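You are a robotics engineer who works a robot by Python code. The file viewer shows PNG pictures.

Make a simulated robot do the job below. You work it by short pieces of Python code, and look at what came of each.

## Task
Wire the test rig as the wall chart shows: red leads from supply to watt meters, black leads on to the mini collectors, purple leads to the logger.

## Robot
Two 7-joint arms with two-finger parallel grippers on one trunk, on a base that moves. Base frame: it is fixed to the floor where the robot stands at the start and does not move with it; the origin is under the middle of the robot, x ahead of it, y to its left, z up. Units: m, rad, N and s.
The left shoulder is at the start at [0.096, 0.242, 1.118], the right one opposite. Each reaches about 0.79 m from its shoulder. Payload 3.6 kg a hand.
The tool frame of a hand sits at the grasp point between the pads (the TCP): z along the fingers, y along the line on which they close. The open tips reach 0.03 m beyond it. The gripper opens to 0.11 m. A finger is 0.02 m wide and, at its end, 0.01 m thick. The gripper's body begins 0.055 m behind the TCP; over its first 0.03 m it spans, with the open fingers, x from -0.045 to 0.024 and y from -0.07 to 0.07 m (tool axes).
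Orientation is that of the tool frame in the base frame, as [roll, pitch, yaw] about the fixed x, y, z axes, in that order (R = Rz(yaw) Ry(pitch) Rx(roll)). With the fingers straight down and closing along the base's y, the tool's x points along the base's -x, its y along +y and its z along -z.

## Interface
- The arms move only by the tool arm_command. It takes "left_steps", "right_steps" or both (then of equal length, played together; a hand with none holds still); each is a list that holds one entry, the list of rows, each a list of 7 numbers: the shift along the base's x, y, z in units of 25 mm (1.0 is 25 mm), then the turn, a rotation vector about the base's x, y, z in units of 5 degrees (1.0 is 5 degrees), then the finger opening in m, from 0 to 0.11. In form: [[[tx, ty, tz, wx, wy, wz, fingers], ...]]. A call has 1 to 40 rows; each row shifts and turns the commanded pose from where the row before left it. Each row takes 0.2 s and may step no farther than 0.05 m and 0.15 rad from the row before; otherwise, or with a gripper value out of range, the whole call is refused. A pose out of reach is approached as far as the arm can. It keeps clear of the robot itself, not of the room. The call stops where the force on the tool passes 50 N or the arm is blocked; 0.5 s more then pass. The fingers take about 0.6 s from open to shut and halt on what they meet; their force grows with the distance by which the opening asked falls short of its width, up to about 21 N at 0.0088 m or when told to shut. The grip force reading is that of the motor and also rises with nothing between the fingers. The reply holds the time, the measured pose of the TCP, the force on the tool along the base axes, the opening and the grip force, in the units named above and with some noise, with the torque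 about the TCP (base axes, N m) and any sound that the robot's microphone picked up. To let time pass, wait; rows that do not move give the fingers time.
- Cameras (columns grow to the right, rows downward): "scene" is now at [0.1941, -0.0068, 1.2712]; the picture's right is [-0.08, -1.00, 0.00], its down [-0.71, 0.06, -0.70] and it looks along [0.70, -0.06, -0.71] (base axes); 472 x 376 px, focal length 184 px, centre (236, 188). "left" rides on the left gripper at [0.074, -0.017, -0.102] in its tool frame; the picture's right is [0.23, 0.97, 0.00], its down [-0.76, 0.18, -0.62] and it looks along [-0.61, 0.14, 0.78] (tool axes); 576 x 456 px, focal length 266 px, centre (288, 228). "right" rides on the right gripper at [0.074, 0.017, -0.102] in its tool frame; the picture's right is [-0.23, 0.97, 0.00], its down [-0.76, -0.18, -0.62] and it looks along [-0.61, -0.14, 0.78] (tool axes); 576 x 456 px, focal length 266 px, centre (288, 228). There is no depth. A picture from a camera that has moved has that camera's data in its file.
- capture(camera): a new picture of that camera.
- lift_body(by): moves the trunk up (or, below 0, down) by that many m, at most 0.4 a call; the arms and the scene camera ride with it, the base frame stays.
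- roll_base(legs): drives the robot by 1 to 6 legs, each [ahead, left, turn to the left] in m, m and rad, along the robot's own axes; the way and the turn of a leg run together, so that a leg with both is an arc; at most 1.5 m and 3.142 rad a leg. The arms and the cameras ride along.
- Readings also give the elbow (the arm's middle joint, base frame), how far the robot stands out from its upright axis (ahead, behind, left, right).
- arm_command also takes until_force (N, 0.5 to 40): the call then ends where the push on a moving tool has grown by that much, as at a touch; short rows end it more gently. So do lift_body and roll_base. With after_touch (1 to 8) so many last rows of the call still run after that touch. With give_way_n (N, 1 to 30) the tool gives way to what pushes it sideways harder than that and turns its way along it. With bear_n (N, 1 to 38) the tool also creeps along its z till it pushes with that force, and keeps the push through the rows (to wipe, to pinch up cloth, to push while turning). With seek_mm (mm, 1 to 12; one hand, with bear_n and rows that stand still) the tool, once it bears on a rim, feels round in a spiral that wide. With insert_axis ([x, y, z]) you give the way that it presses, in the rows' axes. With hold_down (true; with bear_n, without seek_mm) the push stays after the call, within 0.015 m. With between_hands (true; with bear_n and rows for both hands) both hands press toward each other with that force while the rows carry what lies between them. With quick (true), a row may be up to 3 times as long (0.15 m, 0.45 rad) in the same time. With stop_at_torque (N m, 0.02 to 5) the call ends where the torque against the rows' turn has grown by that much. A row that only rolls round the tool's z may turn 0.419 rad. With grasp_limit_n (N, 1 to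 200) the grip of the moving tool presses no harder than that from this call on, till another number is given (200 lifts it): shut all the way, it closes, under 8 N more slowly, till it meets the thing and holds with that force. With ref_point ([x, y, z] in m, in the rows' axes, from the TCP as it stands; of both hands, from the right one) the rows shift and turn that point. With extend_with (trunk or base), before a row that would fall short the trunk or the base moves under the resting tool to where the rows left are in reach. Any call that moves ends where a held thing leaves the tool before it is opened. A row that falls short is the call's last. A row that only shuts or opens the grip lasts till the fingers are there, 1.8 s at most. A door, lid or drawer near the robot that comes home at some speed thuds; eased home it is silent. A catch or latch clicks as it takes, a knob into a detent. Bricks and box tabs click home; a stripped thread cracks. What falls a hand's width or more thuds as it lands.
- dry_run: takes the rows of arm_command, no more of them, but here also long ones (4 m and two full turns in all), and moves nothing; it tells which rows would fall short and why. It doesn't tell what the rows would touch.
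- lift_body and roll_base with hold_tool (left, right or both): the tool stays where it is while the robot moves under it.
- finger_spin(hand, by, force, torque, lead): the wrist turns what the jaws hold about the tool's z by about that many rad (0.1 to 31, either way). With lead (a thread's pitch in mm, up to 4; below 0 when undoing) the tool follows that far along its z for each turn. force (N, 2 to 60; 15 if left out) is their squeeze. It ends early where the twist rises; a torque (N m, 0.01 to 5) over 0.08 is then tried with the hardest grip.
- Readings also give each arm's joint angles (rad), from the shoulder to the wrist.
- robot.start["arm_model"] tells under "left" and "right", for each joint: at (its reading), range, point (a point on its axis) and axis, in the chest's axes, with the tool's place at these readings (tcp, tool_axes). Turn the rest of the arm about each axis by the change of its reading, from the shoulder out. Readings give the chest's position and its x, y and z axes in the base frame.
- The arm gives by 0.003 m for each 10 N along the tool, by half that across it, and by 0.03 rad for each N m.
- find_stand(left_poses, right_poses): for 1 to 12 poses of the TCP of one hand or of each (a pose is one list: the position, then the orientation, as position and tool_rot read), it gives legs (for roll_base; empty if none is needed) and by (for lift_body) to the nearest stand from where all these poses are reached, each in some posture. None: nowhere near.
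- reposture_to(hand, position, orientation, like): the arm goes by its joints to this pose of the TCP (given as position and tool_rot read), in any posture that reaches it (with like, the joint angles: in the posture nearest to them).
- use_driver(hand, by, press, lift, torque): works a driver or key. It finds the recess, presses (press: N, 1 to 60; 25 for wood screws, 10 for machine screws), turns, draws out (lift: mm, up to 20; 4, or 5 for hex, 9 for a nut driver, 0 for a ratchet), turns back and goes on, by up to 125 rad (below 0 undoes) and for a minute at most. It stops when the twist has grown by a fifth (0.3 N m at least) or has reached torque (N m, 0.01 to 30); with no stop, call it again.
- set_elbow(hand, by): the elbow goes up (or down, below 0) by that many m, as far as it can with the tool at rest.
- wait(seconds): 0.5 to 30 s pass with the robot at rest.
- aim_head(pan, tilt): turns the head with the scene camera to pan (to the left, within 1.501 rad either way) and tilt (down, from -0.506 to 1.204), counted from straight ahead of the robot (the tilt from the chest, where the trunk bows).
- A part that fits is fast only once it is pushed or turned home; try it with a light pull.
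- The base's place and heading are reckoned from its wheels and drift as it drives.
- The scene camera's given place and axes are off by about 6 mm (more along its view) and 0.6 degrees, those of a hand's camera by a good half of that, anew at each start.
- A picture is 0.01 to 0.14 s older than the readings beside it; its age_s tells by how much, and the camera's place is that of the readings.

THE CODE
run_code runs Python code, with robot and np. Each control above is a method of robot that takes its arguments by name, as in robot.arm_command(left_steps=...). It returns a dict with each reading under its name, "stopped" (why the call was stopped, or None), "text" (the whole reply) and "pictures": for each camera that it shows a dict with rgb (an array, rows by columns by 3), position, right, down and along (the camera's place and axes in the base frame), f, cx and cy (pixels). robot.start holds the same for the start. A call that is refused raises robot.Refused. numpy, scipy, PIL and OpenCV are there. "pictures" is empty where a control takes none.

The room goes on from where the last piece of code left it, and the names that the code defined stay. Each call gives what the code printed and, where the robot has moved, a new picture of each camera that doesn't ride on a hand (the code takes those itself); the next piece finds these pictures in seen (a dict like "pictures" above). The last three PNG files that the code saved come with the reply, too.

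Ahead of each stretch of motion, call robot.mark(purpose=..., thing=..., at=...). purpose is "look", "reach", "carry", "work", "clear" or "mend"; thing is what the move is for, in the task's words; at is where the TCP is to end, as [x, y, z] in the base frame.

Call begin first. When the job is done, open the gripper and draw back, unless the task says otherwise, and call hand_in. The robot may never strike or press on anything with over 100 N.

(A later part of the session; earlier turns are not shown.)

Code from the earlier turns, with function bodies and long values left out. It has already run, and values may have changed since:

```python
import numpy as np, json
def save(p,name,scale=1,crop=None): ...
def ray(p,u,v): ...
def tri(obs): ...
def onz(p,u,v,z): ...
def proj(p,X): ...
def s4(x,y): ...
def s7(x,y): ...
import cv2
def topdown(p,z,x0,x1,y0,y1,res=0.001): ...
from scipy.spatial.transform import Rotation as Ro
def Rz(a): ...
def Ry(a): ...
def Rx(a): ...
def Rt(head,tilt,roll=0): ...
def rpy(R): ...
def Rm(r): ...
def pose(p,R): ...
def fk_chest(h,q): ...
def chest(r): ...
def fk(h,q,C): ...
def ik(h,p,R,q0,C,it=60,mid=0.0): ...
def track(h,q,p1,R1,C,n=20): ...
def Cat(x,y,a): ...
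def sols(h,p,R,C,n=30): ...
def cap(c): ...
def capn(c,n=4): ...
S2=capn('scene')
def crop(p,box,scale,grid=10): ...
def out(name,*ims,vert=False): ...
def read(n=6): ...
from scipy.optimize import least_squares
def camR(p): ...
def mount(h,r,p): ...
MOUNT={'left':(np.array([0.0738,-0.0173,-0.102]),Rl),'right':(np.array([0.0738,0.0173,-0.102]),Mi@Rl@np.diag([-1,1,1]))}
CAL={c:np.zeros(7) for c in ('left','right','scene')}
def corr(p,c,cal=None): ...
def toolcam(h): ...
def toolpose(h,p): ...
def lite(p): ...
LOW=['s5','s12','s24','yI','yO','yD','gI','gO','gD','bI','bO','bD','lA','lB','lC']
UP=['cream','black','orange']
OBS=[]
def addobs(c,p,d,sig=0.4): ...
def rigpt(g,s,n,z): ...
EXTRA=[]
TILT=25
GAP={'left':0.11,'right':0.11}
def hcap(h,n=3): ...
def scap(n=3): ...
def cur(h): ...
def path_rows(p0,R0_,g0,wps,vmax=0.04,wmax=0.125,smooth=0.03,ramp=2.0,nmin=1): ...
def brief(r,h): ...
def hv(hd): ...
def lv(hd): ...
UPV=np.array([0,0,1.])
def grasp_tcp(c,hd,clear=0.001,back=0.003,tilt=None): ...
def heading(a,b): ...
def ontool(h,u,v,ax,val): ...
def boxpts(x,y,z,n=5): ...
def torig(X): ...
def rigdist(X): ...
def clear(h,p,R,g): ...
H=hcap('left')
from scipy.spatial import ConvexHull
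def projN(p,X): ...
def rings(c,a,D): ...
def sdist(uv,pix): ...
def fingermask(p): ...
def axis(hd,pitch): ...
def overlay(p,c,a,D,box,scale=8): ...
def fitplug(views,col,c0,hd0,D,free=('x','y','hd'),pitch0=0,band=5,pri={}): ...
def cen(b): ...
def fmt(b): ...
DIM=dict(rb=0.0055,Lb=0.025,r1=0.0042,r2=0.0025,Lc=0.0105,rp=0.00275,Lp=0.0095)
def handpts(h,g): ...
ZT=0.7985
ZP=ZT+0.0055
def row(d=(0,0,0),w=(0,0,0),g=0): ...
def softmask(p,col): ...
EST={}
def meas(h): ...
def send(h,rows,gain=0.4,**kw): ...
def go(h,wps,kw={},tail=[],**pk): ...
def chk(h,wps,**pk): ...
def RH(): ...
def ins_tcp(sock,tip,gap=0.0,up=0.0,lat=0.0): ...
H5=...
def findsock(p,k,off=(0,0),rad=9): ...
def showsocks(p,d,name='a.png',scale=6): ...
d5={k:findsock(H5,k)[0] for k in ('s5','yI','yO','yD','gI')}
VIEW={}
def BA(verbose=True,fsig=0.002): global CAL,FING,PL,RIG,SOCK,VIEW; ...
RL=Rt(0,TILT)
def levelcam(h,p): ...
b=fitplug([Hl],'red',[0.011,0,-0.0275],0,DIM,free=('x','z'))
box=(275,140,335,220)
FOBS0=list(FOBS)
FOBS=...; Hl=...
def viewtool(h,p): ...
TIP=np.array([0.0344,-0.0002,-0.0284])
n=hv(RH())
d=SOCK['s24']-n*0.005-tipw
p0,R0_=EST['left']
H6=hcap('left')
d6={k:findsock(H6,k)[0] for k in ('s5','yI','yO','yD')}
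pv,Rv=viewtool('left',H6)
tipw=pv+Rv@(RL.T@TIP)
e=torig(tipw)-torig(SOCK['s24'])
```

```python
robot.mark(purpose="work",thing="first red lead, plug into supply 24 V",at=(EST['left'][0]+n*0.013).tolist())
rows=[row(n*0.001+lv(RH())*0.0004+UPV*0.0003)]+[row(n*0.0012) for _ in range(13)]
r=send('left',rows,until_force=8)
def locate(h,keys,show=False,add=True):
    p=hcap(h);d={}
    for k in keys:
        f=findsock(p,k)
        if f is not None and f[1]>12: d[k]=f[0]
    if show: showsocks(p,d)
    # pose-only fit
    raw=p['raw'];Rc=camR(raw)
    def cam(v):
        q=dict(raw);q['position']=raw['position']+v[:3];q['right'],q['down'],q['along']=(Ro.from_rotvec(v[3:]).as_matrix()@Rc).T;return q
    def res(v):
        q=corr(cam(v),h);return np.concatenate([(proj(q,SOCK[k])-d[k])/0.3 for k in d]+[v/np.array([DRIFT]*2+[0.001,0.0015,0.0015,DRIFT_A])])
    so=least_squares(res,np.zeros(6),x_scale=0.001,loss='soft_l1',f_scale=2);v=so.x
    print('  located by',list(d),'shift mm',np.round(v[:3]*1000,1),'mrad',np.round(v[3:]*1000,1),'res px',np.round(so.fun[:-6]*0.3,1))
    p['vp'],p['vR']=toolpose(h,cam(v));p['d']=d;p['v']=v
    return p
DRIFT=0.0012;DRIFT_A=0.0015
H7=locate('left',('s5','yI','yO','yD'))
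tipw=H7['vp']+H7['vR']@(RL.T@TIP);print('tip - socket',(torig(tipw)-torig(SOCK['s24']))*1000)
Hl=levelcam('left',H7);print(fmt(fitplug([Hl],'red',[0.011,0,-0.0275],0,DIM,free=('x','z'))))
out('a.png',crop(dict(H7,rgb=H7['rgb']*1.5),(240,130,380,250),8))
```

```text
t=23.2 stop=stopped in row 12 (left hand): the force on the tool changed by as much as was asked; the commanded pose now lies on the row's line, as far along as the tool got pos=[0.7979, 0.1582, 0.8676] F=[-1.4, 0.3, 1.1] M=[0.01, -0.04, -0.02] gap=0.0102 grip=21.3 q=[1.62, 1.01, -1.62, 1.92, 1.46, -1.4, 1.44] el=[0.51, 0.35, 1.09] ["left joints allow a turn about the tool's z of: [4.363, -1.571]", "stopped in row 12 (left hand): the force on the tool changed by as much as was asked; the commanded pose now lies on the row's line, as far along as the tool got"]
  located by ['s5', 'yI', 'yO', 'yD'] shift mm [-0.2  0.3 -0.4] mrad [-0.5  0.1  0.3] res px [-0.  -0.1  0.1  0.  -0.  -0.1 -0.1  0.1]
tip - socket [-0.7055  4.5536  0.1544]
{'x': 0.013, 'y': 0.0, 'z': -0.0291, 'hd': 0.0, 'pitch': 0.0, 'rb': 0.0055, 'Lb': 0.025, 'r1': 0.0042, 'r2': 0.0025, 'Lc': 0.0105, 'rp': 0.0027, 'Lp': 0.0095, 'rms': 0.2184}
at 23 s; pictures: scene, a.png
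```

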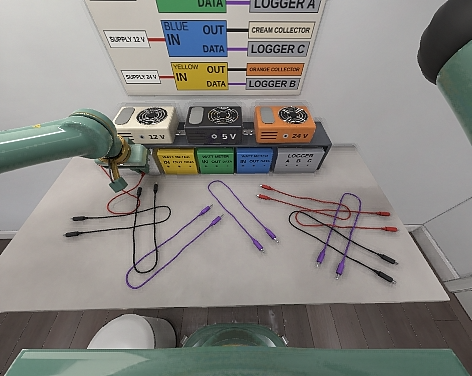

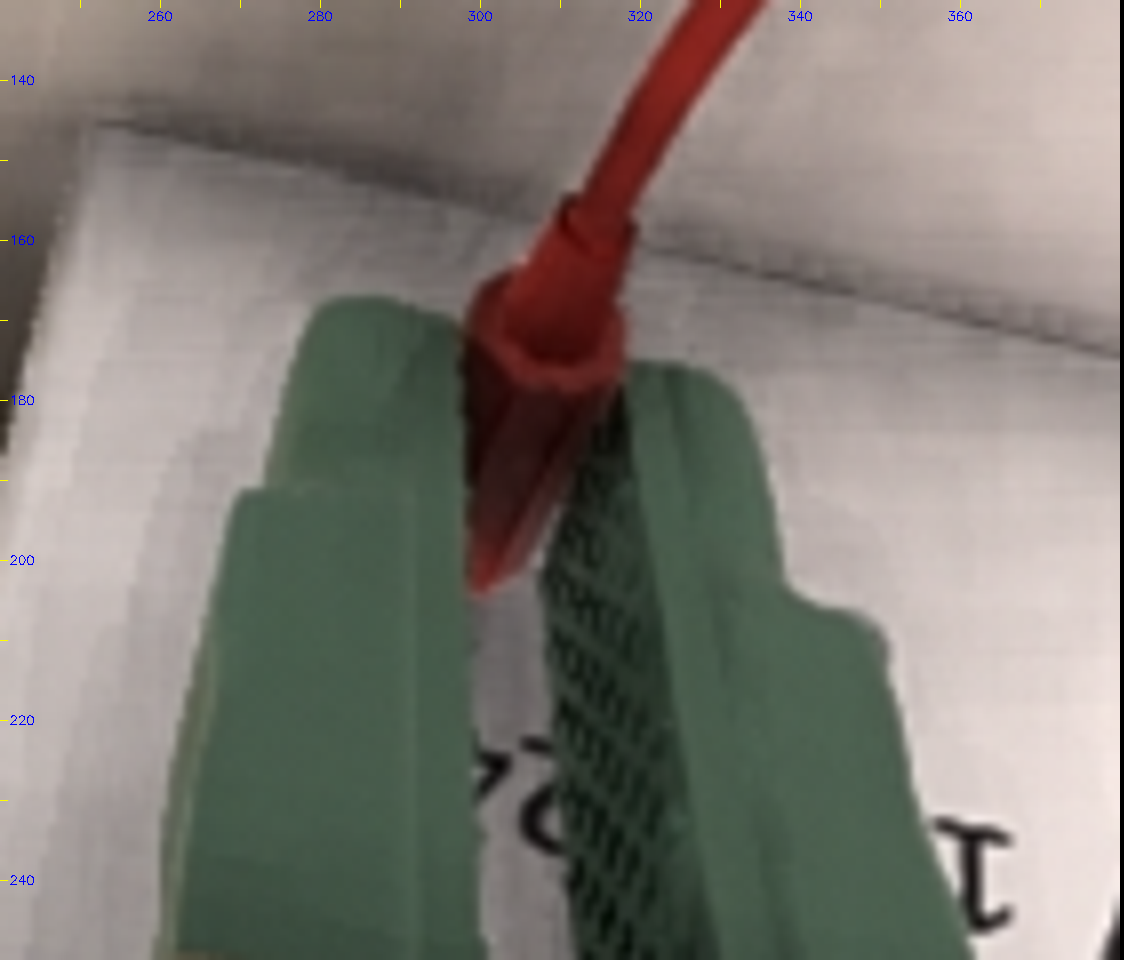

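```python
rows=[row(n*0.0012) for _ in range(10)]
r=send('left',rows,until_force=18)
H8=locate('left',('s5','yI','yO','yD'))
tipw=H8['vp']+H8['vR']@(RL.T@TIP);print('tip - socket',(torig(tipw)-torig(SOCK['s24']))*1000)
Hl=levelcam('left',H8);print(fmt(fitplug([Hl],'red',[0.011,0,-0.0275],0,DIM,free=('x','z'))))
out('a.png',crop(dict(H8,rgb=H8['rgb']*1.5),(240,130,380,250),8))
```

```text
t=25.9 stop=stopped in row 10 (left hand): the force on the tool changed by as much as was asked; the commanded pose now lies on the row's line, as far along as the tool got pos=[0.8045, 0.1595, 0.8669] F=[-5.6, 0.5, 2.5] M=[0.01, 0.12, 0.04] gap=0.0102 grip=21.2 q=[1.62, 0.99, -1.61, 1.9, 1.47, -1.41, 1.43] el=[0.51, 0.34, 1.09] ["left joints allow a turn about the tool's z of: [4.363, -1.571]", 'heard: snap', "stopped in row 10 (left hand): the force on the tool changed by as much as was asked; the commanded pose now lies on the row's line, as far along as the tool got"]
  located by ['s5', 'yI', 'yO', 'yD'] shift mm [-0.3 -0.6 -0.6] mrad [-1.   0.1  0.6] res px [ 0.  -0.2 -0.1 -0.   0.  -0.  -0.   0.1]
tip - socket [-0.6585  9.1248  0.3082]
{'x': 0.0132, 'y': 0.0, 'z': -0.0296, 'hd': 0.0, 'pitch': 0.0, 'rb': 0.0055, 'Lb': 0.025, 'r1': 0.0042, 'r2': 0.0025, 'Lc': 0.0105, 'rp': 0.0027, 'Lp': 0.0095, 'rms': 0.2425}
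at 26 s; pictures: scene, a.png
```

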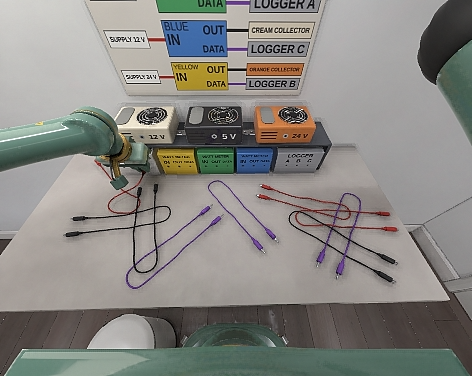

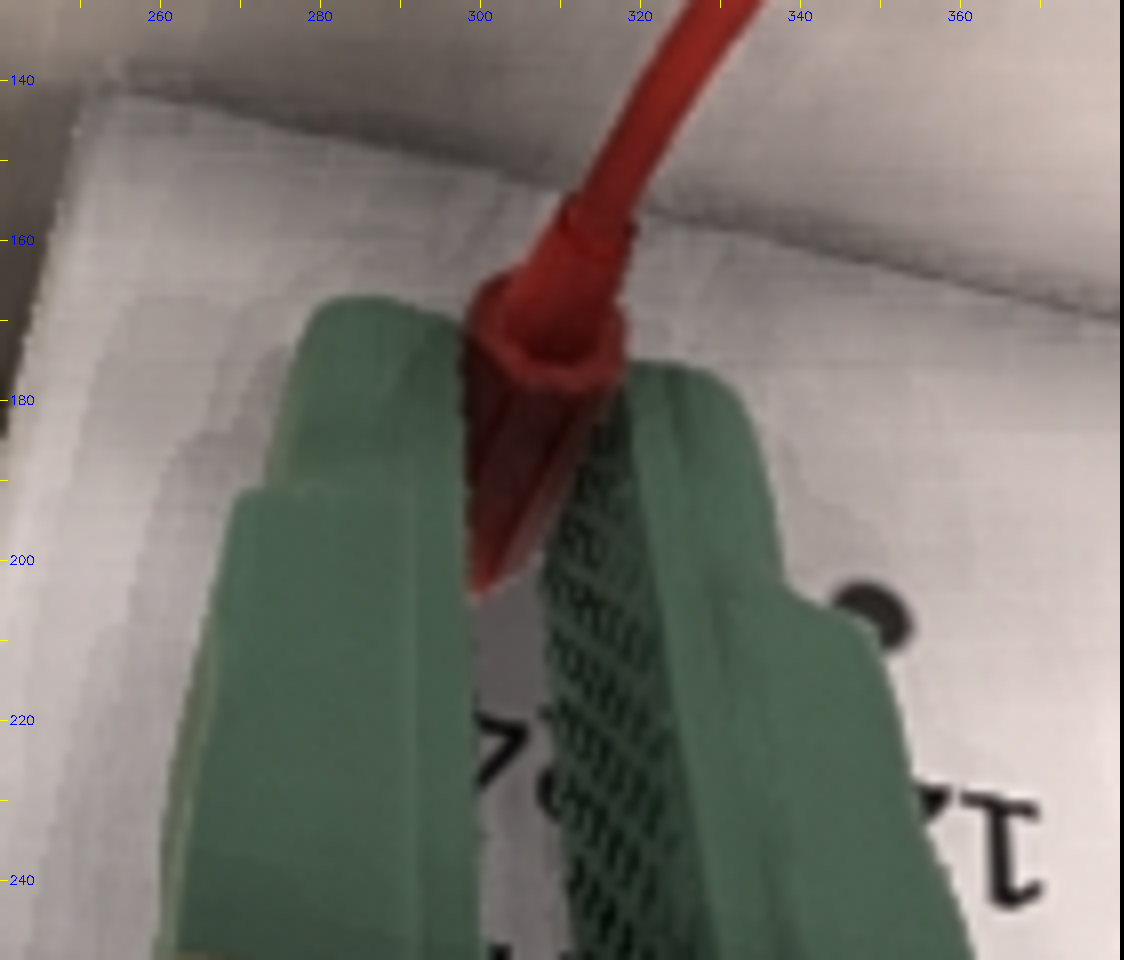

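```python
b=fitplug([H],'red',[0.865,0.362,ZP],51,DIM);print(fmt(b))
H=dict(H,**{k:v for k,v in corr(H['raw'],'left').items()})
b=fitplug([H],'red',[0.865,0.362,ZP],51,DIM);print(fmt(b))
b8=fitplug([H8],'red',cen(b),51,DIM);print(fmt(b8))
print(torig(cen(b)))
for hd in (51,42,35,28):
    for d in (0,0.01,0.02,0.03):
        g=grasp_tcp(cen(b),hd)+lv(hd)*d;print(hd,d,clear('left',g,Rt(hd,TILT),0.03+2*d))
```

```text
{'x': 0.8651, 'y': 0.3621, 'z': 0.804, 'hd': 51.0972, 'pitch': 0.0, 'rb': 0.0055, 'Lb': 0.025, 'r1': 0.0042, 'r2': 0.0025, 'Lc': 0.0105, 'rp': 0.0027, 'Lp': 0.0095, 'rms': 0.0855}
{'x': 0.8656, 'y': 0.3618, 'z': 0.804, 'hd': 51.1612, 'pitch': 0.0, 'rb': 0.0055, 'Lb': 0.025, 'r1': 0.0042, 'r2': 0.0025, 'Lc': 0.0105, 'rp': 0.0027, 'Lp': 0.0095, 'rms': 0.0718}
{'x': 0.8659, 'y': 0.3598, 'z': 0.804, 'hd': 50.7575, 'pitch': 0.0, 'rb': 0.0055, 'Lb': 0.025, 'r1': 0.0042, 'r2': 0.0025, 'Lc': 0.0105, 'rp': 0.0027, 'Lp': 0.0095, 'rms': 0.118}
[0.4164 0.0565 0.804 ]
51 0 [-0.0174  0.0186  0.0701  0.001 ]
51 0.01 [-0.0122  0.0186  0.0701  0.001 ]
51 0.02 [-0.0072  0.0186  0.0701  0.001 ]
51 0.03 [-0.0015  0.0186  0.0701  0.001 ]
42 0 [-0.0161  0.0209  0.0701  0.001 ]
42 0.01 [-0.0094  0.0209  0.0701  0.001 ]
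42 0.02 [-0.0036  0.0209  0.0701  0.001 ]
42 0.03 [0.0035 0.0209 0.0701 0.001 ]
35 0 [-0.0124  0.0234  0.0701  0.001 ]
35 0.01 [-0.0053  0.0234  0.0701  0.001 ]
35 0.02 [0.0026 0.0234 0.0701 0.001 ]
35 0.03 [0.0122 0.0234 0.0701 0.001 ]
28 0 [-0.0067  0.0267  0.0701  0.001 ]
28 0.01 [0.0014 0.0267 0.0701 0.001 ]
28 0.02 [0.0112 0.0267 0.0701 0.001 ]
28 0.03 [0.0184 0.0267 0.0701 0.001 ]
at 26 s; pictures: none, as the robot has not moved
```

```python
c=(cen(b)+cen(b8))/2;hd=32
g=grasp_tcp(c,hd,clear=0.0015)+lv(hd)*0.03-hv(hd)*0.001
p0,R0_=EST['left']
def leave(h,g=0.022,up=0.035):
    p0,R0_=EST[h];return (p0+UPV*up-hv(RH())*up*0.5,R0_,g,0.025)
W=[leave('left'),(np.array([0.775,0.30,0.915]),Rt(20,TILT),0.06),(g+UPV*0.045-hv(hd)*0.012+lv(hd)*0.005,Rt(hd,TILT),0.09),(g,Rt(hd,TILT),0.09,0.02)]
robot.mark(purpose="clear",thing="first red lead, plug in supply 24 V",at=W[0][0].tolist())
r=send('left',[row(-n*0.0005,g=0.022),row(g=0.022)])
H9=hcap('left');out('a.png',crop(dict(H9,rgb=H9['rgb']*1.3),(240,130,380,250),8))
chk('left',W)
```

```text
t=27.1 stop=None pos=[0.8044, 0.1595, 0.8664] F=[0.6, 0.0, 0.6] M=[0.0, -0.02, -0.01] gap=0.0221 grip=0.0 q=[1.62, 1.0, -1.61, 1.91, 1.45, -1.4, 1.44] el=[0.51, 0.34, 1.08] ["left joints allow a turn about the tool's z of: [4.363, -1.571]"]
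  track err mm [-0.3 -0.2 -0.1] deg [ 0.05 -0.66  0.08]
rows 12 min clear body/finger-rig, body/finger-table [0.0132 0.0048 0.0706 0.0015] | every row is in reach
at 27 s; pictures: scene, a.png
```

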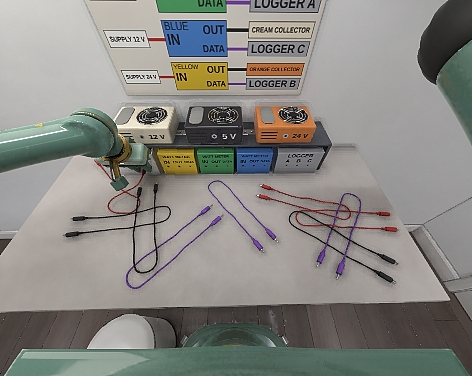

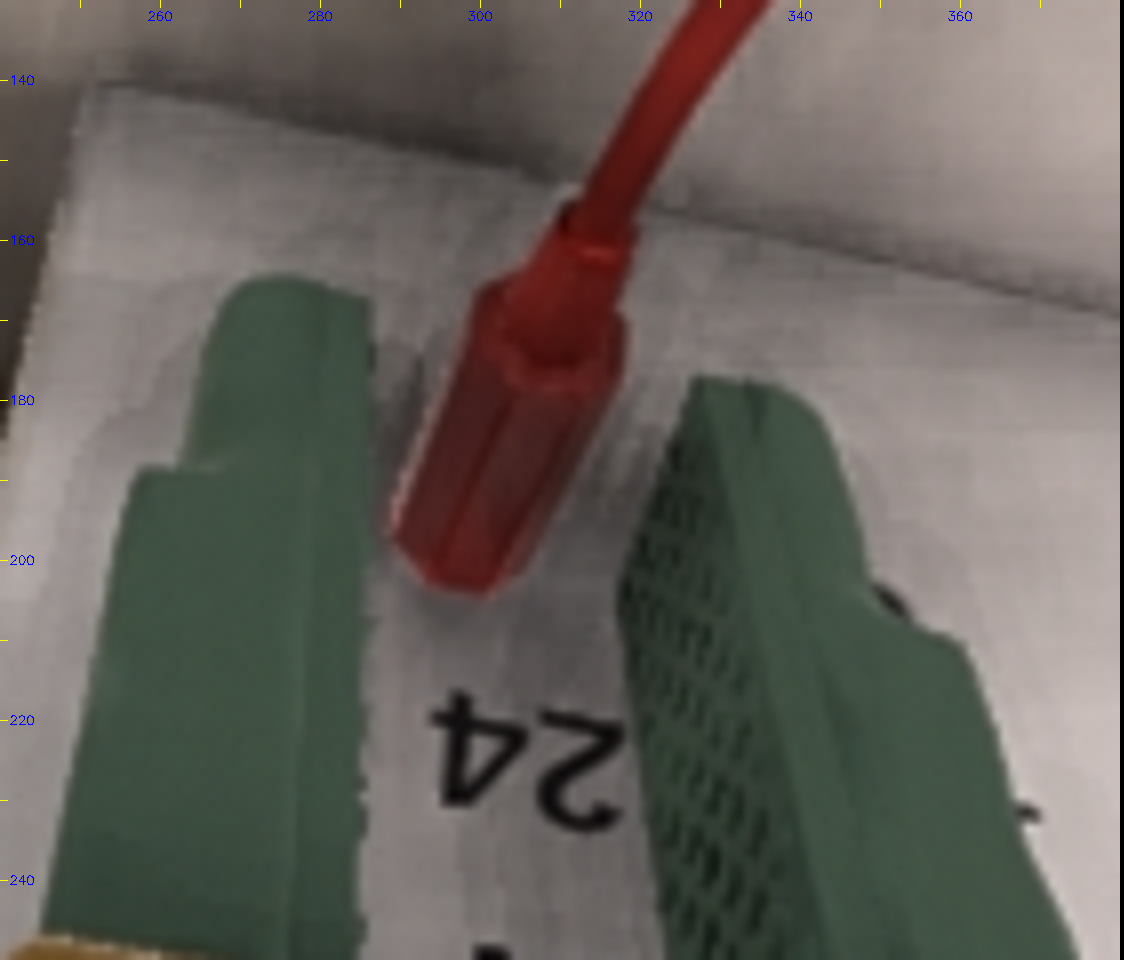

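```python
robot.mark(purpose="reach",thing="first red lead, second plug",at=g.tolist())
r=go('left',W,tail=[row(g=0.07),row(g=0.05),row(g=0.035),row(g=0.024)])
def ztab(h): return ZT
def lookplug(h,col,c0,hd0,D=None,name='a.png',gain=1.3,z=None,half=(60,55)):
    D=D or DIMS[col];p=hcap(h)
    # use the filtered pose for this view
    t,R=MOUNT[h];pe,Re=EST[h];raw=dict(p['raw']);raw['position']=pe+Re@t;raw['right'],raw['down'],raw['along']=(Re@R).T
    q=corr(dict(raw,rgb=p['rgb']),h);q['raw']=p['raw']
    b=fitplug([q],col,np.r_[c0[:2],ZT+D['rb'] if z is None else z],hd0,D);print('  plug',np.round(cen(b),4),'hd %.1f rms %.2f'%(b['hd'],b['rms']))
    uv=proj(q,cen(b));out(name,overlay(dict(q,rgb=q['rgb']*gain),cen(b),axis(b['hd'],0),D,(uv[0]-half[0],uv[1]-half[1],uv[0]+half[0],uv[1]+half[1]),6),crop(q,(0,0,576,330),1,0))
    return b,q
DIMS={'red':DIM}
b,q=lookplug('left','red',c+lv(hd)*0.024,hd+8)
d=grasp_tcp(cen(b),hd)-EST['left'][0];print('along,lat,z',d@hv(hd),d@lv(hd),d[2])
```

```text
t=29.2 stop=stopped in row 9 (left hand): the force on the tool passed its limit at 65 N (the readings are from after the stop); the commanded pose is now the measured one pos=[0.7828, 0.3101, 0.9045] F=[-5.0, 3.9, 4.3] M=[-0.04, -0.01, -0.09] gap=0.0853 grip=0.0 q=[1.63, 1.27, -1.52, 1.78, 1.6, -1.4, 1.27] el=[0.44, 0.38, 1.1] ["left joints allow a turn about the tool's z of: [4.189, -1.571]", 'stops so far: 1, the hardest at 65 N', 'stopped in row 9 (left hand): the force on the tool passed its limit at 65 N (the readings are from after the stop); the commanded pose is now the measured one']
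  plug [0.7597 0.3166 0.804 ] hd 24.8 rms 0.67
along,lat,z -0.02852428106163738 0.017969569175027084 -0.07331691252515804
at 29 s; hardest force stop 65 N; pictures: scene, a.png
```

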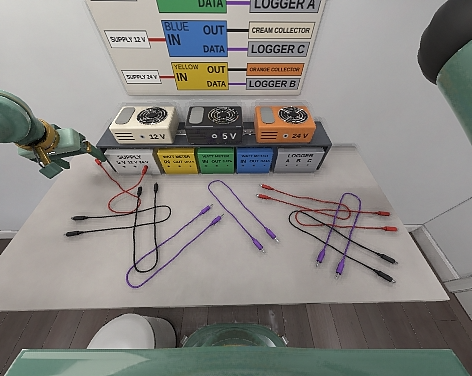

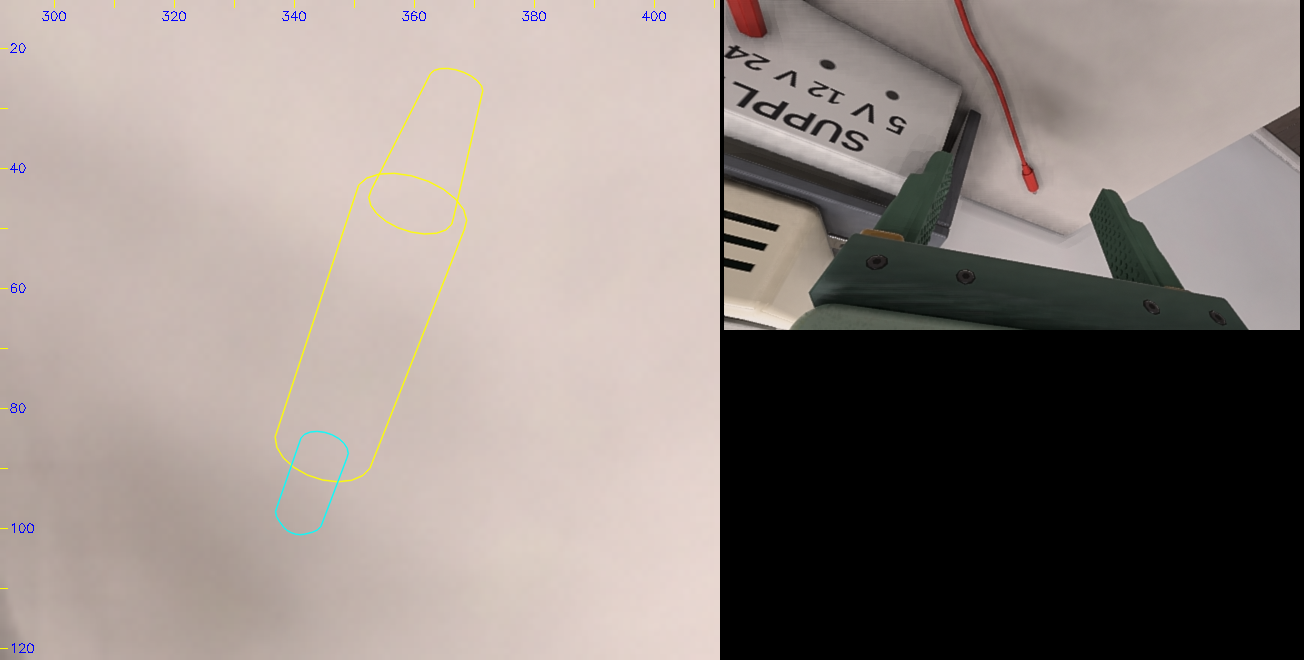

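```python
Hx=locate('left',('s5','s12'));save(Hx,'l.png',2)
Sx=scap();out('a.png',crop(S2,(80,110,200,190),6),crop(Sx,(80,110,200,190),6))
print({k:np.round(proj(Sx,SOCK[k]),1) for k in LOW[:6]})
print(clear('left',*EST['left'],0.0853),heading([0,0],(EST['left'][1]@np.array([0,0,1]))[:2]))
```

```text
located by ['s5', 's12'] shift mm [-0.1  0.5 -0.1] mrad [ 0.3  0.1 -0.1] res px [-0.1  0.2  0.1 -0.1]
{'s5': array([124.1, 166.6]), 's12': array([135.1, 166.5]), 's24': array([146. , 166.4]), 'yI': array([168.5, 166.2]), 'yO': array([179.3, 166.1]), 'yD': array([190.2, 166. ])}
[0.0551 0.0002 0.1444 0.0728] 17.39069182204436
at 29 s; pictures: l.png, a.png
```

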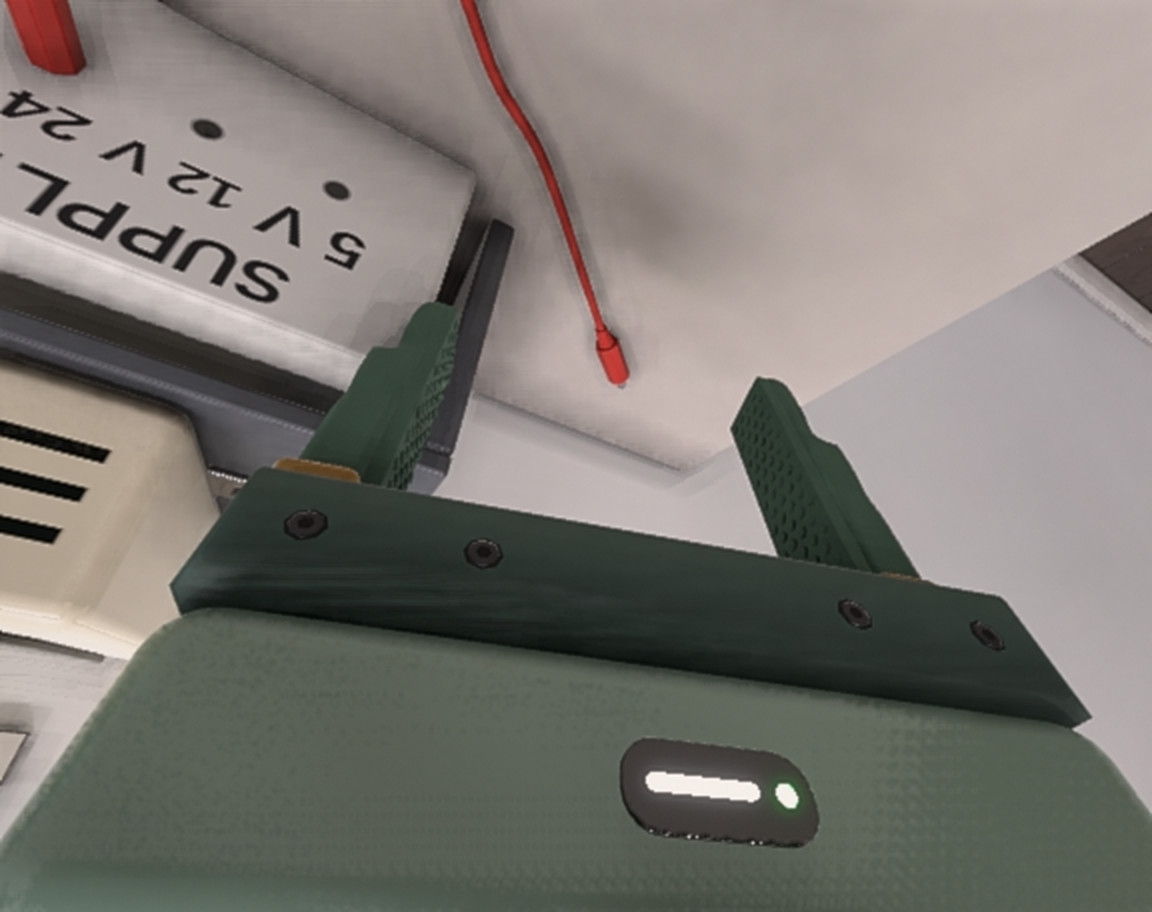

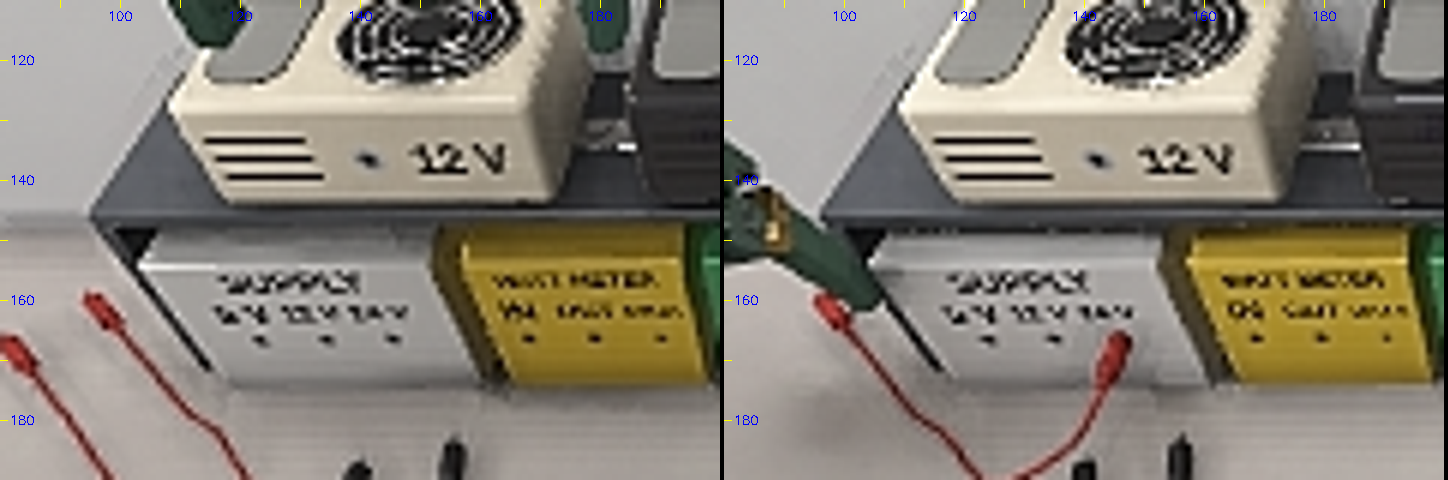

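```python
def chk(h,wps,skip=0,**pk):
    p,R=EST[h];rows=path_rows(p,R,GAP[h],wps,**pk);cs=[]
    for i,w in enumerate(rows):
        for s in (0.5,0.5):
            p=p+np.array(w[:3])*0.025*s;R=Ro.from_rotvec(np.radians(np.array(w[3:6])*5*s)).as_matrix()@R
            gs=[x[6] for x in rows[max(0,i-1):i+4]]
            cs.append(np.minimum(clear(h,p,R,max(max(gs),0.011)),clear(h,p,R,max(min(gs),0.011))))
    cs=np.array(cs);t=robot.dry_run(**{h+'_steps':[rows[:40]]})['text']
    print('rows',len(rows),'| body-rig',np.round(cs[1::2,0]*1000).astype(int).tolist(),'| finger-rig',np.round(cs[1::2,1]*1000).astype(int).tolist(),'| table',cs[:,2:].min(0),'|',t)
    return t.startswith('every row') and cs[2*skip:,0].min()>0.008 and cs[2*skip:,1].min()>0.008
GAP['left']=0.085
p0,R0_=EST['left']
W=[(p0+[-0.016,0.016,0],R0_,0.085,0.02),(np.array([0.795,0.385,0.885]),Rt(hd,TILT),0.088,0.03),(g+UPV*0.025-hv(hd)*0.008+lv(hd)*0.003,Rt(hd,TILT),0.09,0.025),(g,Rt(hd,TILT),0.09,0.012)]
if chk('left',W,skip=2):
    robot.mark(purpose="mend",thing="first red lead, second plug (finger off the supply's corner)",at=g.tolist())
    r=go('left',W)
    if not r['stopped']:
        b,q=lookplug('left','red',c,51)
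        d=grasp_tcp(cen(b),hd)-EST['left'][0];print('along,lat,z',d@hv(hd),d@lv(hd),d[2])
```

```text
rows 10 | body-rig [58, 66, 59, 49, 38, 24, 16, 14, 13, 13] | finger-rig [2, 14, 19, 31, 35, 26, 23, 23, 23, 23] | table [0.0706 0.0015] | every row is in reach
t=31.6 stop=None pos=[0.8409, 0.3781, 0.8318] F=[0.0, -1.1, 1.4] M=[0.06, 0.03, -0.01] gap=0.0894 grip=0.0 q=[1.5, 1.06, -1.52, 1.3, 1.49, -1.22, 1.18] el=[0.49, 0.35, 1.07] ["left joints allow a turn about the tool's z of: [4.189, -1.745]", 'stops so far: 1, the hardest at 65 N']
  track err mm [ 2.2 -0.5 -0.2] deg [-0.12  0.12  0.1 ]
  plug [0.8633 0.3604 0.804 ] hd 50.2 rms 0.12
along,lat,z -0.0019805654982214325 -0.028347706193801236 -0.00040410789076816833
at 32 s; pictures: scene, a.png
```

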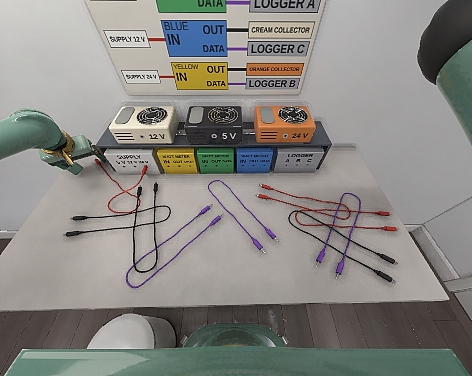

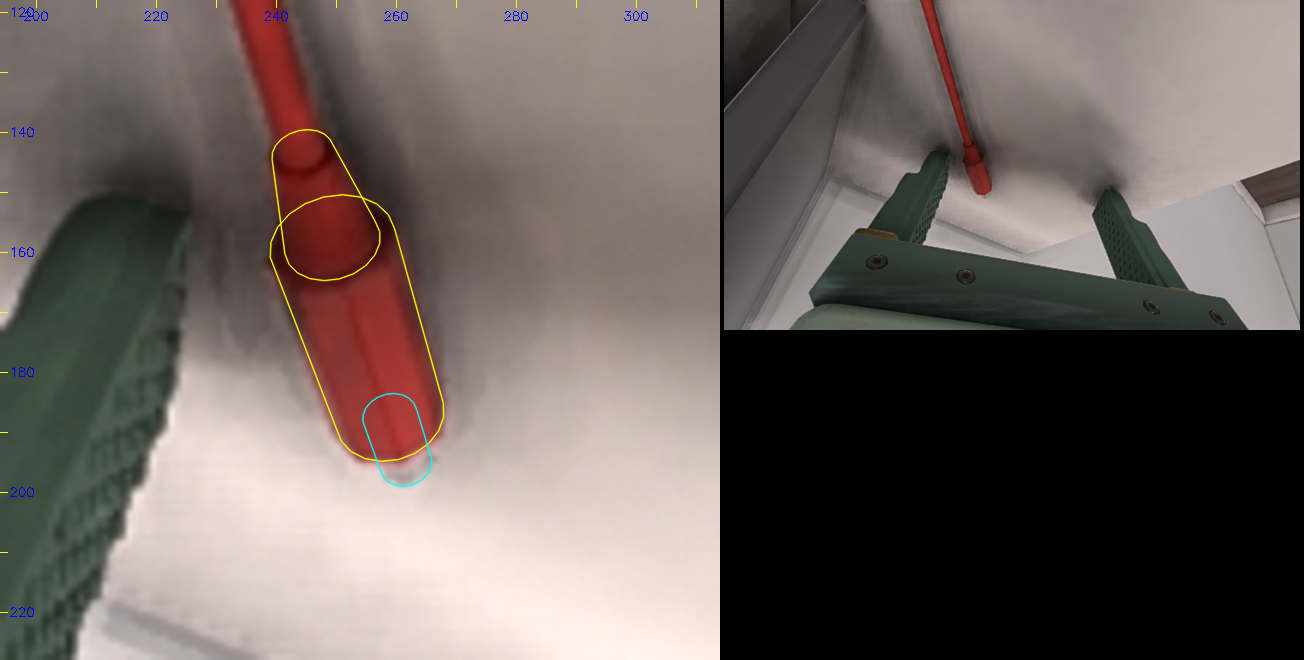

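```python
r=send('left',[row(hv(hd)*-0.001,g=0.075),row(hv(hd)*-0.001,g=0.06),row(g=0.045),row(g=0.032),row(g=0.022)])
b,q=lookplug('left','red',cen(b)+lv(hd)*0.031,hd+10)
d=grasp_tcp(cen(b),hd)-EST['left'][0];print('along,lat,z',d@hv(hd),d@lv(hd),d[2])
```

```text
t=33.3 stop=None pos=[0.8379, 0.3787, 0.8315] F=[0.2, 0.5, 2.5] M=[0.04, 0.0, 0.02] gap=0.0218 grip=0.0 q=[1.5, 1.06, -1.52, 1.31, 1.49, -1.22, 1.19] el=[0.49, 0.35, 1.07] ["left joints allow a turn about the tool's z of: [4.189, -1.745]", 'stops so far: 1, the hardest at 65 N']
  track err mm [ 1.4  0.9 -0.5] deg [0.01 0.02 0.04]
  plug [0.8394 0.3734 0.804 ] hd 60.2 rms 0.16
along,lat,z -0.013976237041186704 -0.004777444503445796 -0.00021613103921658272
at 33 s; pictures: scene, a.png
```

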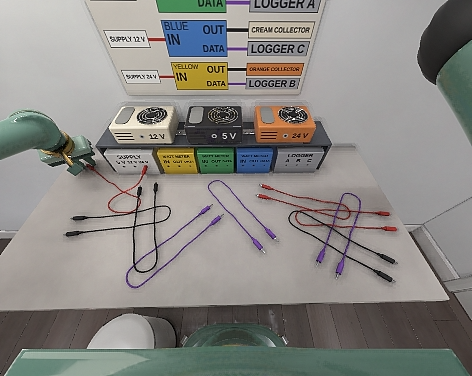

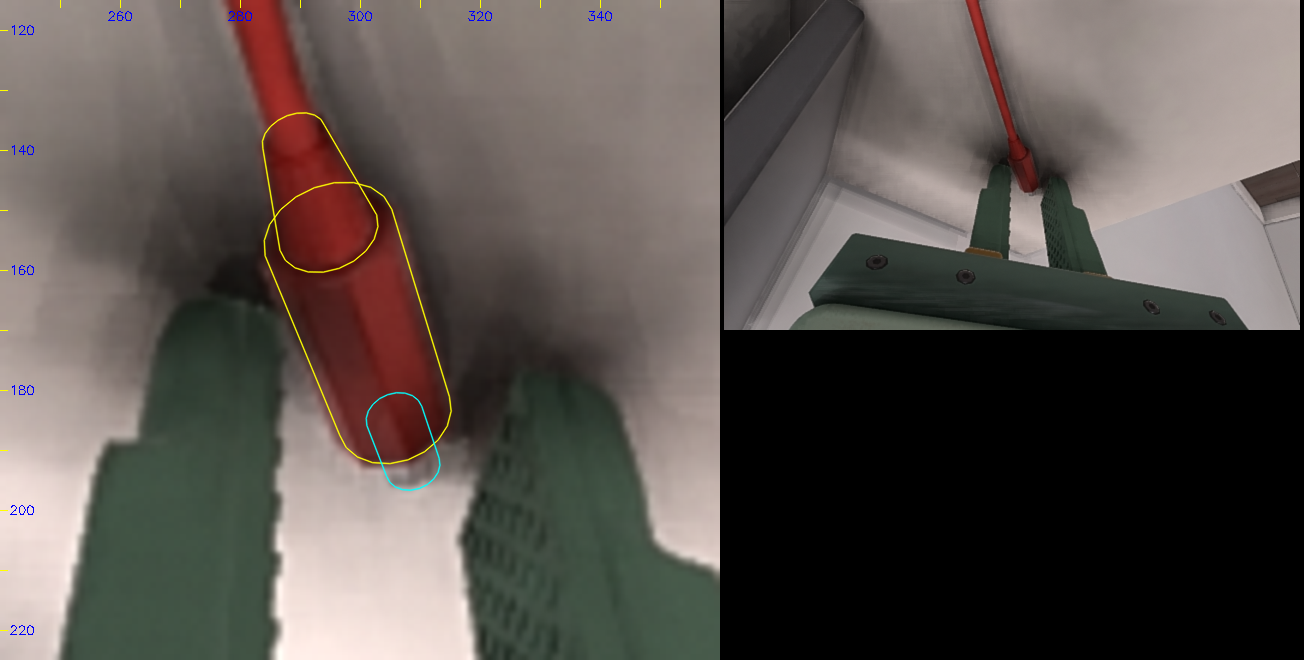

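```python
c=cen(b)
for h_ in (55,50,45,40):
    for d in (0,0.004): print(h_,d,clear('left',grasp_tcp(c,h_)+lv(h_)*d,Rt(h_,TILT),0.026))
```

```text
55 0 [-0.0077  0.0335  0.0701  0.001 ]
55 0.004 [-0.0051  0.0361  0.0701  0.001 ]
50 0 [-0.007   0.0343  0.0701  0.001 ]
50 0.004 [-0.0042  0.0372  0.0701  0.001 ]
45 0 [-0.0027  0.0356  0.0701  0.001 ]
45 0.004 [-0.0001  0.0387  0.0701  0.001 ]
40 0 [0.0016 0.0373 0.0701 0.001 ]
40 0.004 [0.0056 0.0407 0.0701 0.001 ]
at 33 s; pictures: none, as the robot has not moved
```

```python
hd=34
cc=c-hv(60)*0.005+hv(hd)*0.005
g=grasp_tcp(cc,hd,clear=0.0012);print(clear('left',g,Rt(hd,TILT),0.03),g-EST['left'][0])
p0,R0_=EST['left'];d=g-p0
r=send('left',[row(d*0.15,(0,0,0.5),0.032),row(d*0.45,(0,0,1),0.032),row(d*0.4,(0,0,0.5),0.03),row(g=0.018),row(g=0),row(g=0)])
TIPC={}
def inhand(h,col,p=None,name='a.png',x0=0.012,gain=1.5):
    p=p or hcap(h);Hl=levelcam(h,p);D=DIMS[col];z0=-0.0314+D['rb']-0.0022
    b=fitplug([Hl],col,[x0,0,z0],0,D,free=('x','z'))
    b2=fitplug([Hl],col,cen(b),0,D,free=('x','z','pitch','hd'))
    print('  in hand x %.4f z %.4f rms %.2f | x %.4f z %.4f pitch %.1f hd %.1f rms %.2f'%(b['x'],b['z'],b['rms'],b2['x'],b2['z'],b2['pitch'],b2['hd'],b2['rms']))
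    uv=proj(Hl,cen(b));box=(uv[0]-32,uv[1]-42,uv[0]+32,uv[1]+38)
    if name: out(name,overlay(dict(Hl,rgb=Hl['rgb']*gain),cen(b),axis(0,0),D,box,8),crop(dict(Hl,rgb=Hl['rgb']*gain),box,8))
    return b,b2
b,b2=inhand('left','red')
```

```text
[0.0058 0.0365 0.0703 0.0012] [-0.0074 -0.0134 -0.    ]
t=35.5 stop=None pos=[0.8295, 0.3646, 0.8324] F=[-1.0, 1.5, 5.3] M=[0.09, 0.02, 0.05] gap=0.0102 grip=20.3 q=[1.53, 1.09, -1.58, 1.4, 1.47, -1.24, 1.32] el=[0.49, 0.36, 1.08] ["left joints allow a turn about the tool's z of: [4.189, -1.571]", 'stops so far: 1, the hardest at 65 N']
  track err mm [-1.2  0.1  0.4] deg [-0.07  0.02  0.19]
  in hand x 0.0149 z -0.0274 rms 0.25 | x 0.0163 z -0.0281 pitch 2.0 hd -2.5 rms 0.21
at 36 s; pictures: scene, a.png
```

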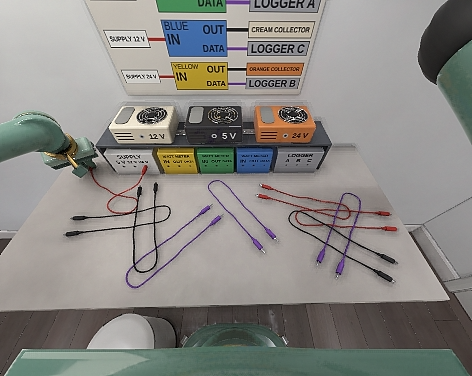

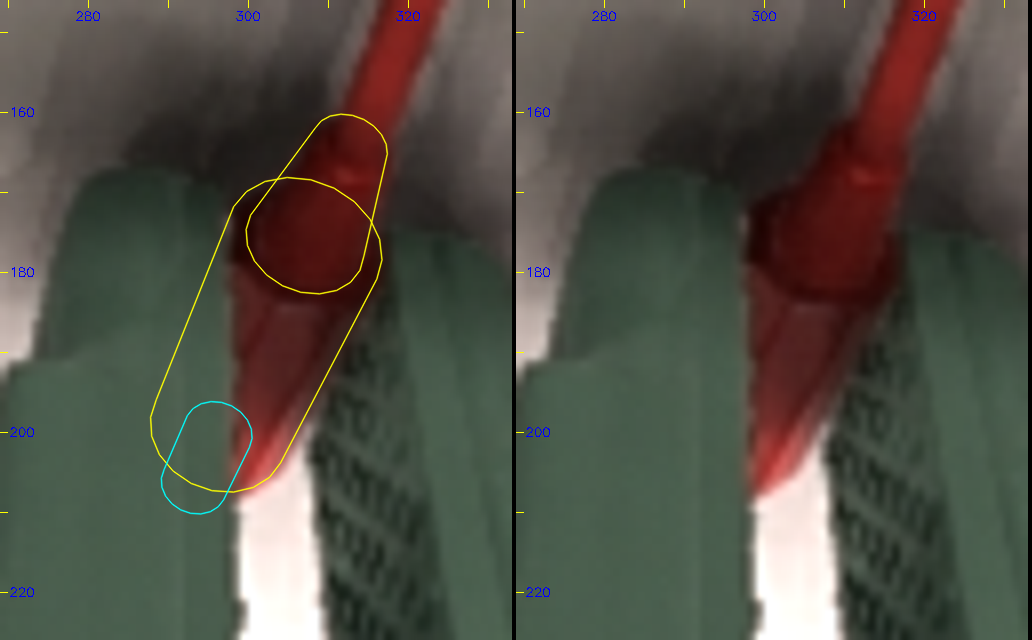

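```python
BIAS={'left':np.array([-0.0006,0.0003,0.0006]),'right':np.zeros(3)}
def tipof(h,col,b):
    D=DIMS[col];return np.array([b['x']+D['Lb']/2+D['Lp'],0,b['z']])+BIAS[h]
def approach(sock,tip,gap=0.007):
    R=Rt(RH(),TILT)
    return [(ins_tcp(SOCK[sock],tip,gap=0.035,up=0.025),R,0,0.035),(ins_tcp(SOCK[sock],tip,gap=gap),R,0,0.015)]
def NB(k,nn=3):
    if k in UP: return [k]
    i=LOW.index(k);return [s for s in LOW[max(0,i-nn):i+nn+1] if s!=k and s not in USED]
USED={'s24'}
def aim(h,col,sock,keys=None,name='a.png'):
    global TIP
    p=locate(h,keys or NB(sock));b,b2=inhand(h,col,p,name=None);TIP=tipof(h,col,b)
    tipw=p['vp']+p['vR']@(RL.T@TIP);e=torig(tipw)-torig(SOCK[sock]);print('  tip - socket (s,n,z) mm',np.round(e*1000,2))
    Hl=levelcam(h,p);im=overlay(dict(Hl,rgb=Hl['rgb']*1.3),cen(b),axis(0,0),DIMS[col],(110,110,470,260),4)
    for k,uv in p['d'].items():
        cv2.drawMarker(im,tuple(np.round((np.array(uv)-[110,110])*4-0.5).astype(int).tolist()),(255,0,255),cv2.MARKER_CROSS,12,1)
    out(name,im,np.clip(p['rgb'],0,255).astype(np.uint8)[:300],vert=True)
    return e,p
TIP=tipof('left','red',b);p0,R0_=EST['left']
W=[(p0+UPV*0.035+[-0.02,0.008,0],R0_,0,0.02),(np.array([0.75,0.33,0.91]),Rt(22,TILT),0),(np.array([0.745,0.17,0.925]),Rt(RH(),TILT),0)]+approach('yI',TIP)
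if chk('left',W,skip=1):
    robot.mark(purpose="carry",thing="first red lead, plug to yellow watt meter IN",at=ins_tcp(SOCK['yI'],TIP,-0.0095).tolist())
    r=go('left',W)
    e,p=aim('left','red','yI',keys=['s5','s12','yD','gI','gO'])
```

```text
rows 16 | body-rig [8, 14, 21, 40, 67, 80, 72, 74, 81, 82, 77, 72, 64, 54, 46, 44] | finger-rig [47, 52, 59, 61, 58, 53, 46, 52, 58, 58, 55, 50, 42, 32, 24, 22] | table [0.0726 0.0032] | every row is in reach
t=39.1 stop=None pos=[0.7924, 0.0852, 0.8616] F=[0.8, -0.9, -0.1] M=[-0.05, 0.0, 0.02] gap=0.0101 grip=19.7 q=[1.58, 0.84, -1.6, 1.98, 1.42, -1.54, 1.7] el=[0.55, 0.31, 1.07] ["left joints allow a turn about the tool's z of: [4.712, -1.222]", 'stops so far: 1, the hardest at 65 N']
  track err mm [ 0.1 -2.  -3. ] deg [-0.22  0.11 -0.01]
  located by ['s5', 's12', 'yD', 'gI', 'gO'] shift mm [-1.4 -0.6  0.2] mrad [-1.3 -0.  -0.3] res px [-0.2 -0.1  0.2 -0.   0.1  0.  -0.1  0.  -0.1  0. ]
  in hand x 0.0153 z -0.0268 rms 0.21 | x 0.0156 z -0.0271 pitch -0.9 hd -1.3 rms 0.19
  tip - socket (s,n,z) mm [-2.16 -7.87 -3.21]
at 39 s; pictures: scene, a.png
```

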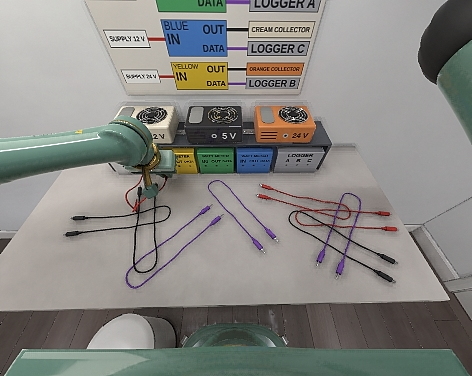

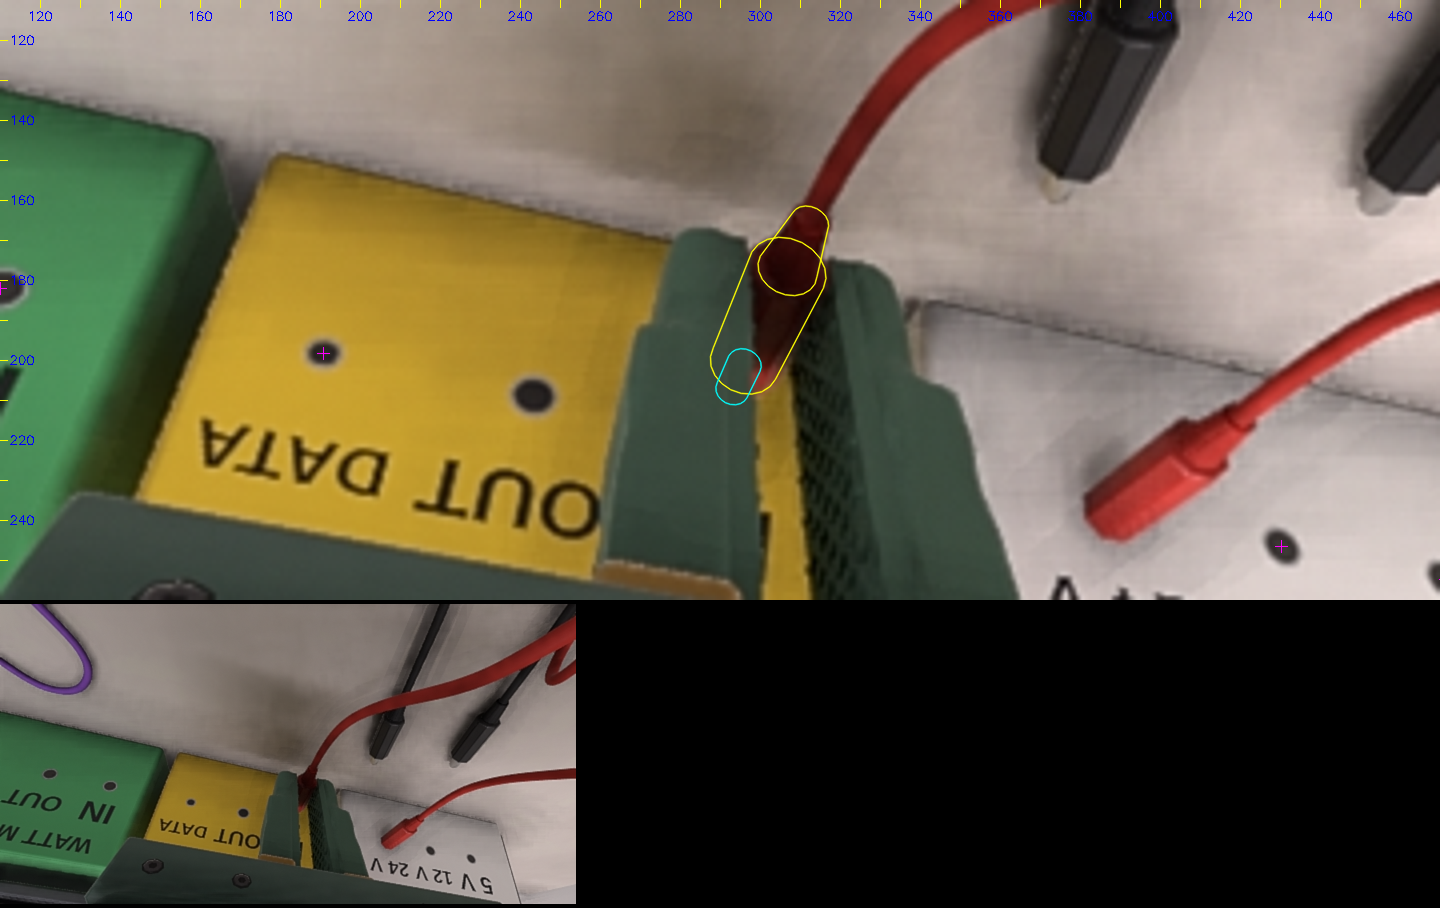

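```python
def push(h,col,sock,e,thing,F=18,keys=None,step=0.002,extra=0.009):
    n=hv(RH());l=lv(RH());D=DIMS[col];cor=-l*e[0]-UPV*e[2]
    robot.mark(purpose="work",thing=thing,at=(EST[h][0]+cor+n*(D['Lp']-e[1])).tolist())
    lead=min(0.002,max(0,(-e[1]-0.004)/2))
    rows=[row(cor*0.6+n*lead),row(cor*0.4+n*lead)]
    tot=-e[1]-2*lead+D['Lp']+extra;k=int(np.ceil(tot/step));rows+=[row(n*tot/k) for _ in range(k)]
    r=send(h,rows,until_force=F)
    e2,p=aim(h,col,sock,keys)
    return r,e2,p
r,e2,p=push('left','red','yI',e,"first red lead, plug into yellow watt meter IN",keys=['s5','s12','yO','yD','gI','gO'])
```

```text
t=42.2 stop=stopped in row 13 (left hand): the force on the tool changed by as much as was asked; the commanded pose now lies on the row's line, as far along as the tool got pos=[0.8085, 0.0902, 0.8657] F=[-5.3, -1.7, 1.7] M=[-0.03, 0.12, -0.01] gap=0.0101 grip=20.0 q=[1.59, 0.83, -1.58, 1.9, 1.46, -1.52, 1.62] el=[0.55, 0.31, 1.07] ["left joints allow a turn about the tool's z of: [4.538, -1.396]", 'heard: snap', 'stops so far: 1, the hardest at 65 N', "stopped in row 13 (left hand): the force on the tool changed by as much as was asked; the commanded pose now lies on the row's line, as far along as the tool got"]
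  located by ['s5', 's12', 'yO', 'yD', 'gI', 'gO'] shift mm [ 0.4 -0.1 -0.6] mrad [ 0.1  0.1 -0. ] res px [-0.1  0.1  0.1 -0.1  0.   0.  -0.1  0.1  0.1 -0.   0.  -0.1]
  in hand x 0.0147 z -0.0268 rms 0.21 | x 0.0149 z -0.0269 pitch 0.1 hd -0.6 rms 0.20
  tip - socket (s,n,z) mm [0.17 8.15 0.96]
at 42 s; pictures: scene, a.png
```

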